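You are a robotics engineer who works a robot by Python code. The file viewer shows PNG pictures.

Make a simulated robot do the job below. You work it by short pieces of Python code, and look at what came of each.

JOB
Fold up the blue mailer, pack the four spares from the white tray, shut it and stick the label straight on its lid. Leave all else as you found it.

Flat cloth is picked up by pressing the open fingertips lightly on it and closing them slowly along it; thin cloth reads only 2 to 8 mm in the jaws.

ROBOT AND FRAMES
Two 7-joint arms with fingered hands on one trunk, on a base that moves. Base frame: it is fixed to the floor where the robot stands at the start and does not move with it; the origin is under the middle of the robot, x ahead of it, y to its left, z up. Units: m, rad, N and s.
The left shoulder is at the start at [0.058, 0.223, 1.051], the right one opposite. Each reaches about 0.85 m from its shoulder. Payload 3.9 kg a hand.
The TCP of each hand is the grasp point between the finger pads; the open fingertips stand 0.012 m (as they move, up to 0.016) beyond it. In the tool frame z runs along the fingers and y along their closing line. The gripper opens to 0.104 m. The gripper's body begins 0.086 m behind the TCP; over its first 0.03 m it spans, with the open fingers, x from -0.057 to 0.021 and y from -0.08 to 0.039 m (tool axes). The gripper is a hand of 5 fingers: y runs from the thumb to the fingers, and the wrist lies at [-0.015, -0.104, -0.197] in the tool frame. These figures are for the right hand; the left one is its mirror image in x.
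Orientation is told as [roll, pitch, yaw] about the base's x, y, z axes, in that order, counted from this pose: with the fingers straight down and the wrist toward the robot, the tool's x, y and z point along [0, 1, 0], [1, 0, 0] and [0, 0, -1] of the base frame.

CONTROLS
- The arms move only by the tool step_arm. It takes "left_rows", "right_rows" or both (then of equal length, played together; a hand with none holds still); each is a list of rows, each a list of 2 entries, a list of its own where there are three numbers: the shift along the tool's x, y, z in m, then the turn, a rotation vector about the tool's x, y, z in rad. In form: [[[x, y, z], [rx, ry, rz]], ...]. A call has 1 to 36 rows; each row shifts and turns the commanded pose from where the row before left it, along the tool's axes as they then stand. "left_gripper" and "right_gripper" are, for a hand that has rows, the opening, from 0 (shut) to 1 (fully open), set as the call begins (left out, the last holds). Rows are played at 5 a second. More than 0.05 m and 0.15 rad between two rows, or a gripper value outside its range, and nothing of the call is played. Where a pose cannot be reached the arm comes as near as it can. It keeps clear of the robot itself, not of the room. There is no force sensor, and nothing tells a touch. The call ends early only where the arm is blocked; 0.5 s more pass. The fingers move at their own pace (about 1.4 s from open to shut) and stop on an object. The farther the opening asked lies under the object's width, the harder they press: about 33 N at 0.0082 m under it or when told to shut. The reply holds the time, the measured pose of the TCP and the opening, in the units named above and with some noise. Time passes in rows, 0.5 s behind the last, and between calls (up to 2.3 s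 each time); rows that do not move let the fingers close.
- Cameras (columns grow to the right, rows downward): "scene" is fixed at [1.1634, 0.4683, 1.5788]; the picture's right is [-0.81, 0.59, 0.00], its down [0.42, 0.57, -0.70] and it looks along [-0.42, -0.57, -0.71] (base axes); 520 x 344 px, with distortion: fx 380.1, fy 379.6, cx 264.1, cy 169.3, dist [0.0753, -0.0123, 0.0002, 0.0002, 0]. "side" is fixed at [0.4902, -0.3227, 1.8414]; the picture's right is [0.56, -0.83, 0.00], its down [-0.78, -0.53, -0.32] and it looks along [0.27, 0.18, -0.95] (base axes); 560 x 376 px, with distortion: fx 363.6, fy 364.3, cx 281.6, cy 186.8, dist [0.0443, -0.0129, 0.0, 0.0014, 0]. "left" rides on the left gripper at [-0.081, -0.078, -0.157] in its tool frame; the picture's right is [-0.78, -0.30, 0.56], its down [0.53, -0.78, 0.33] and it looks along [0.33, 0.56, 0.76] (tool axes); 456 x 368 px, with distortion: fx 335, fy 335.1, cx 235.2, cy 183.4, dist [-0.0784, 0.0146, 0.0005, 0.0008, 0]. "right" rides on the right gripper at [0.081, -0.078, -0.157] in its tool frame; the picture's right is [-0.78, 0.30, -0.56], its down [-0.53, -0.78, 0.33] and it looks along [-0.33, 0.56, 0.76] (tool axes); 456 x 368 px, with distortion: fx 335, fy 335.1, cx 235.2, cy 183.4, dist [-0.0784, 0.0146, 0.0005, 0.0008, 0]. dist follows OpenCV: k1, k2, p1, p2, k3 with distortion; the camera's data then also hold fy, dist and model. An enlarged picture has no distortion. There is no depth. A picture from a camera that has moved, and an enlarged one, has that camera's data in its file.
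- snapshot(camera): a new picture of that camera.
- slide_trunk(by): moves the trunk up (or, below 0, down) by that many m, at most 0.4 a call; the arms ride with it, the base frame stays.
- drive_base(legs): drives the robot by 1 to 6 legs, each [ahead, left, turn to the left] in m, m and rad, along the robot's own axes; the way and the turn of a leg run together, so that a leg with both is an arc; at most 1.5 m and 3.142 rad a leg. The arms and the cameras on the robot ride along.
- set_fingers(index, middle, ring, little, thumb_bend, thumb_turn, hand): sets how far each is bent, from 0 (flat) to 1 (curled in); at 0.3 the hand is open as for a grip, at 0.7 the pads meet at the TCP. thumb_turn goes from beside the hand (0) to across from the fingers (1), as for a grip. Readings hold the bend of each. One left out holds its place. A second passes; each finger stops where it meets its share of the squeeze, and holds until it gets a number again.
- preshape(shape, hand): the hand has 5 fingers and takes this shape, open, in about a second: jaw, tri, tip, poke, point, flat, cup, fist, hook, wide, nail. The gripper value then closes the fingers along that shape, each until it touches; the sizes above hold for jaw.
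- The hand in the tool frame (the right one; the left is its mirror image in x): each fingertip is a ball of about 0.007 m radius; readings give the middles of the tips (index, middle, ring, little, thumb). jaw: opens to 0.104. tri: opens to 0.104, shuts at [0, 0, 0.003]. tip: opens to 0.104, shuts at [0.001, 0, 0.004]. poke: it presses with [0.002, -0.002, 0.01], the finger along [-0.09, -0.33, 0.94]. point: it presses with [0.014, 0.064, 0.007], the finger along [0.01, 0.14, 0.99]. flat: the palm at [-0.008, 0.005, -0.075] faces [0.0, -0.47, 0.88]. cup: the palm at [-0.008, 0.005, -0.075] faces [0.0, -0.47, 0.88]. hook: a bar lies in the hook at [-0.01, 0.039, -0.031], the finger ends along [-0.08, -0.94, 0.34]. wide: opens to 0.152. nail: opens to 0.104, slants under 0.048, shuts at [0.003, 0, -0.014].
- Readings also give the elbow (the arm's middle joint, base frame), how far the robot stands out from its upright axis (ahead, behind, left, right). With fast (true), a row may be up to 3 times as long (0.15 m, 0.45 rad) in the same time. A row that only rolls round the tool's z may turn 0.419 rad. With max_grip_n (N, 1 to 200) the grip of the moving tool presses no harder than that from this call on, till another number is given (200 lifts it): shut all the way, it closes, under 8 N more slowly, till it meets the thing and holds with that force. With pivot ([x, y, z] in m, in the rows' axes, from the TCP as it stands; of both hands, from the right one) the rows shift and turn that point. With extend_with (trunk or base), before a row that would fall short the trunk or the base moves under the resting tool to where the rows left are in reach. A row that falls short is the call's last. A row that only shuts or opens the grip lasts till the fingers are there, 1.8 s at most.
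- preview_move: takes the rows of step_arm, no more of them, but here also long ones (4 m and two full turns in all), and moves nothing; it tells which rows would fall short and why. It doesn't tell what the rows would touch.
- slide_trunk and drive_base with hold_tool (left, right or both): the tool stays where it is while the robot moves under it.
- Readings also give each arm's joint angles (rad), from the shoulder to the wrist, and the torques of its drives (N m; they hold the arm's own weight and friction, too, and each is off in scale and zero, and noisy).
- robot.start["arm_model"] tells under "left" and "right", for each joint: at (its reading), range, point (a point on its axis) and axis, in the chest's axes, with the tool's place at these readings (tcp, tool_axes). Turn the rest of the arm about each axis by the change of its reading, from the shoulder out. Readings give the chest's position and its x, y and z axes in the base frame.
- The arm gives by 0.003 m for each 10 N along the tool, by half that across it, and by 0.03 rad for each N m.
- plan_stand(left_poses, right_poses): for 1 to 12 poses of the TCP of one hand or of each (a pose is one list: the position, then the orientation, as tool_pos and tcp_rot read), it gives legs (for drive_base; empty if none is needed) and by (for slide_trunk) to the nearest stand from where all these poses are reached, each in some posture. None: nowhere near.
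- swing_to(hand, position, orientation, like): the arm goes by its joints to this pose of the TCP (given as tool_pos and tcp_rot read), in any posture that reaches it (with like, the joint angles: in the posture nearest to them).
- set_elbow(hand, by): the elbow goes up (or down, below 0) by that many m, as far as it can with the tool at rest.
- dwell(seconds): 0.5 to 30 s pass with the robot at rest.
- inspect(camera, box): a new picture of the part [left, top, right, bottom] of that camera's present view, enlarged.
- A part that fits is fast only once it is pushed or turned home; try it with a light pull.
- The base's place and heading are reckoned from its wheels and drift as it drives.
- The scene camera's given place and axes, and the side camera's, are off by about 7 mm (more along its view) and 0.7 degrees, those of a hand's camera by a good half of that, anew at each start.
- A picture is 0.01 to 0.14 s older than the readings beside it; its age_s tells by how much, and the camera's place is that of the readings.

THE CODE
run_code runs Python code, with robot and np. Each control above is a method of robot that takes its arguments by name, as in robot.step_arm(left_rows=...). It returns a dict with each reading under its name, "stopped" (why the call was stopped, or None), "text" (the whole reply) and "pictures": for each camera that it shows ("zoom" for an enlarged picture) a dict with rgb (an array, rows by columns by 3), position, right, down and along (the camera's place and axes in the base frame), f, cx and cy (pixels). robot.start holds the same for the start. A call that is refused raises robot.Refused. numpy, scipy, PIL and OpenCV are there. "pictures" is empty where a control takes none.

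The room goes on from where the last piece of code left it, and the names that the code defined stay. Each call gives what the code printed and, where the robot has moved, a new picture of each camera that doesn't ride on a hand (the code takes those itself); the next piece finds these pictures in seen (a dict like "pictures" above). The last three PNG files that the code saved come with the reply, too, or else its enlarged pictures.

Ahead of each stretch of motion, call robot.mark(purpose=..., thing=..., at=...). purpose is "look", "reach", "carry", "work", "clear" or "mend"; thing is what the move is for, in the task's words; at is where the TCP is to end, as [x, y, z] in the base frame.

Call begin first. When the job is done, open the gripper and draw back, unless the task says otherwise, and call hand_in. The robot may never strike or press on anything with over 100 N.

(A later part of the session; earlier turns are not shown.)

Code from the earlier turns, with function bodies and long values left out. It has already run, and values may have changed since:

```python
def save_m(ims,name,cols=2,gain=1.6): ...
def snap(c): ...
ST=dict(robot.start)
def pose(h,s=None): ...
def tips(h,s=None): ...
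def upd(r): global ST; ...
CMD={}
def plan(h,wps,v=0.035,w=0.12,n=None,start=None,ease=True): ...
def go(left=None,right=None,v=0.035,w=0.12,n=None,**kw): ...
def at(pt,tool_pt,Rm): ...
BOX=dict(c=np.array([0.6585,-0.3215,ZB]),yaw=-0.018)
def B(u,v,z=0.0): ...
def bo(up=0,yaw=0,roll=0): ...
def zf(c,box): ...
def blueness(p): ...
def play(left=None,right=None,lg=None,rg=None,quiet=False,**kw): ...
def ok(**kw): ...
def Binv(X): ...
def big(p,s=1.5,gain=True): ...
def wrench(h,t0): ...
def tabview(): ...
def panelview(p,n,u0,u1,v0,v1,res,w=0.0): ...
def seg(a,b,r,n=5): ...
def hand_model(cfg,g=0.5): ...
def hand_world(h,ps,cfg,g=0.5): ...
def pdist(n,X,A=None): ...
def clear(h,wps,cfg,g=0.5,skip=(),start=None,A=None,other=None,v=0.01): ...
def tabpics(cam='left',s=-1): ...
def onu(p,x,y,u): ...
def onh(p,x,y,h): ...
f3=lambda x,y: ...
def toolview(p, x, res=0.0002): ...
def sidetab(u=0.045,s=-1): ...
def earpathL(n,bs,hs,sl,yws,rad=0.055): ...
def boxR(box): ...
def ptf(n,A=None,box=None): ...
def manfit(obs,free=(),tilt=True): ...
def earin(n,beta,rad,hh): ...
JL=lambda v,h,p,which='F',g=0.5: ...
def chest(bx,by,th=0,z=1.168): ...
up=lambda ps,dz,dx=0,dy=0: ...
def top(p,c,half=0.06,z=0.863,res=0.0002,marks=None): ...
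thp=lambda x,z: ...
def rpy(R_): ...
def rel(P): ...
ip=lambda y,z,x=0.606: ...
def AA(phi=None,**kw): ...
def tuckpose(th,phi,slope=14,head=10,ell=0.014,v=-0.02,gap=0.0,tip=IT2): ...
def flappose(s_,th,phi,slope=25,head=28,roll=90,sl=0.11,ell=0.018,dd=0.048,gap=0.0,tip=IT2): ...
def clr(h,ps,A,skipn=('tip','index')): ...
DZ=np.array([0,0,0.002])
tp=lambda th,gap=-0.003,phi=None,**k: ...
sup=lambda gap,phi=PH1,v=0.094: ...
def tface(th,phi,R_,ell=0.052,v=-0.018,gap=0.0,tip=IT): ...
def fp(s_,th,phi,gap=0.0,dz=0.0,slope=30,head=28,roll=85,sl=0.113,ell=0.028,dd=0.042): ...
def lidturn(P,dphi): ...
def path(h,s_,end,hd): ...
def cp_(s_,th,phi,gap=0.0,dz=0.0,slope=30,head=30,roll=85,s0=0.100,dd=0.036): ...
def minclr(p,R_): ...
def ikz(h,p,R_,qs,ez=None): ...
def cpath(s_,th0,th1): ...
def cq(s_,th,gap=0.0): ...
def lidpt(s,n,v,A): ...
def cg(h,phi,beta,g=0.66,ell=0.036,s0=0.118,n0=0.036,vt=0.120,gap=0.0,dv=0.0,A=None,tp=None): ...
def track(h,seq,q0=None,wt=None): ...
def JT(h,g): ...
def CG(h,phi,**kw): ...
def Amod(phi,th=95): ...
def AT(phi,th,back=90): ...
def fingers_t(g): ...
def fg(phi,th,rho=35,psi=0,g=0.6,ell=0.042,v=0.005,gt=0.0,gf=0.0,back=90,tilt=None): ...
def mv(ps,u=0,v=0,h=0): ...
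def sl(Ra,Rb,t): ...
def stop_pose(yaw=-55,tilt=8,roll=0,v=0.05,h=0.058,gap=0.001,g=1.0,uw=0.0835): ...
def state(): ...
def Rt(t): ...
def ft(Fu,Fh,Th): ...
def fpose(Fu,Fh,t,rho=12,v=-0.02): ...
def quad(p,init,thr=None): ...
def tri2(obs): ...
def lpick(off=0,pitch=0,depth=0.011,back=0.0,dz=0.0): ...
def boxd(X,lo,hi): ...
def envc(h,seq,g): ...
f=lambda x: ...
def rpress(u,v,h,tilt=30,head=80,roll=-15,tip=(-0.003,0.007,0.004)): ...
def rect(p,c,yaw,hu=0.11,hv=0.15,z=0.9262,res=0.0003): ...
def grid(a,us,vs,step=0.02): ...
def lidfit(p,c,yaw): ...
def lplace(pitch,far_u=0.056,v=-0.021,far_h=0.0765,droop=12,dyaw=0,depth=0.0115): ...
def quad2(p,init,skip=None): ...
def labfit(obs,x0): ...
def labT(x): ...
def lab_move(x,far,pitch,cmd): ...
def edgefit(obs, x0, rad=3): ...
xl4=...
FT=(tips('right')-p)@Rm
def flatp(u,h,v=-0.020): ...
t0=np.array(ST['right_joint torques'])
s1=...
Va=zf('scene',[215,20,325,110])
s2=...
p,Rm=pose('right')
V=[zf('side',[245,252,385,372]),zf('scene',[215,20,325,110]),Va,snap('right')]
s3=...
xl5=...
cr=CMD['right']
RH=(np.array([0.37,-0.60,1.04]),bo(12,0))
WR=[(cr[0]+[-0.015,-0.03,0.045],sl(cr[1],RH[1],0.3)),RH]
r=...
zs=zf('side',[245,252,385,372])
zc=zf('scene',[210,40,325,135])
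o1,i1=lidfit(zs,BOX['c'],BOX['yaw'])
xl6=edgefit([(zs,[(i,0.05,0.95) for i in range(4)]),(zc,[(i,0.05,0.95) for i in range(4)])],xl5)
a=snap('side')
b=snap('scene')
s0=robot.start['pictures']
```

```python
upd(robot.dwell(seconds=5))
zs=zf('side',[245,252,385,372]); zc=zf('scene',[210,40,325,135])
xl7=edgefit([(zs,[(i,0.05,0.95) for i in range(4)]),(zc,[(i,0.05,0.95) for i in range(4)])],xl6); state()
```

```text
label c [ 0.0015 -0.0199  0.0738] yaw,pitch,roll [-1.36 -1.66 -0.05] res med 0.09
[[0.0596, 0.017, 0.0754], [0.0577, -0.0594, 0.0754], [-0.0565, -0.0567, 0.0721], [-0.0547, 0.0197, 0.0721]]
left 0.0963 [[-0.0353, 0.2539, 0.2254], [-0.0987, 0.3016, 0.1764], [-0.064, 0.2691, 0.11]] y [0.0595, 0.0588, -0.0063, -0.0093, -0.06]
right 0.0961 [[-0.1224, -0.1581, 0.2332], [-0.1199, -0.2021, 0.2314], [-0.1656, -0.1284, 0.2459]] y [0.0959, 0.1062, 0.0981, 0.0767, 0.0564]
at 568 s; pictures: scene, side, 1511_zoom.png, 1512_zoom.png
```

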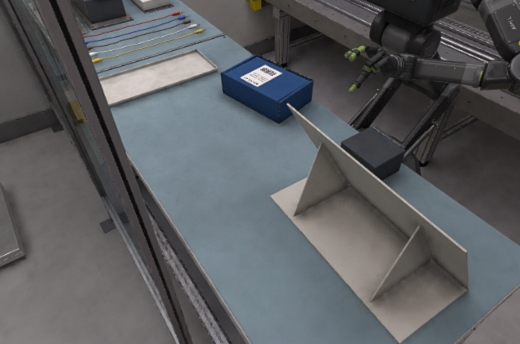

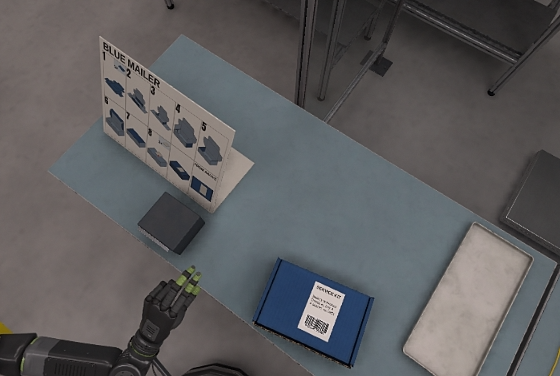

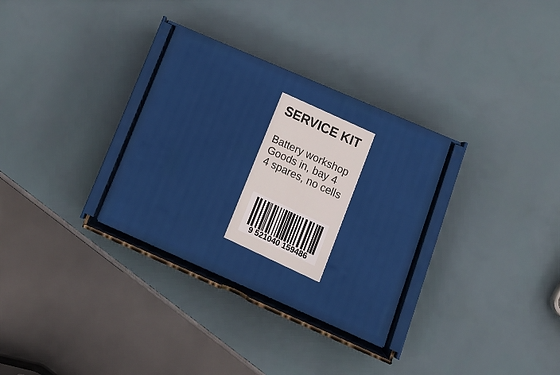

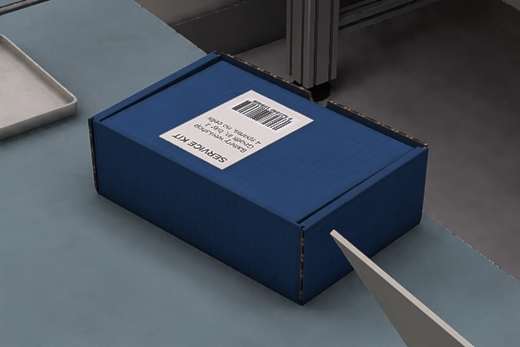

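Request:
hand_in()

```text
Handed in.
```

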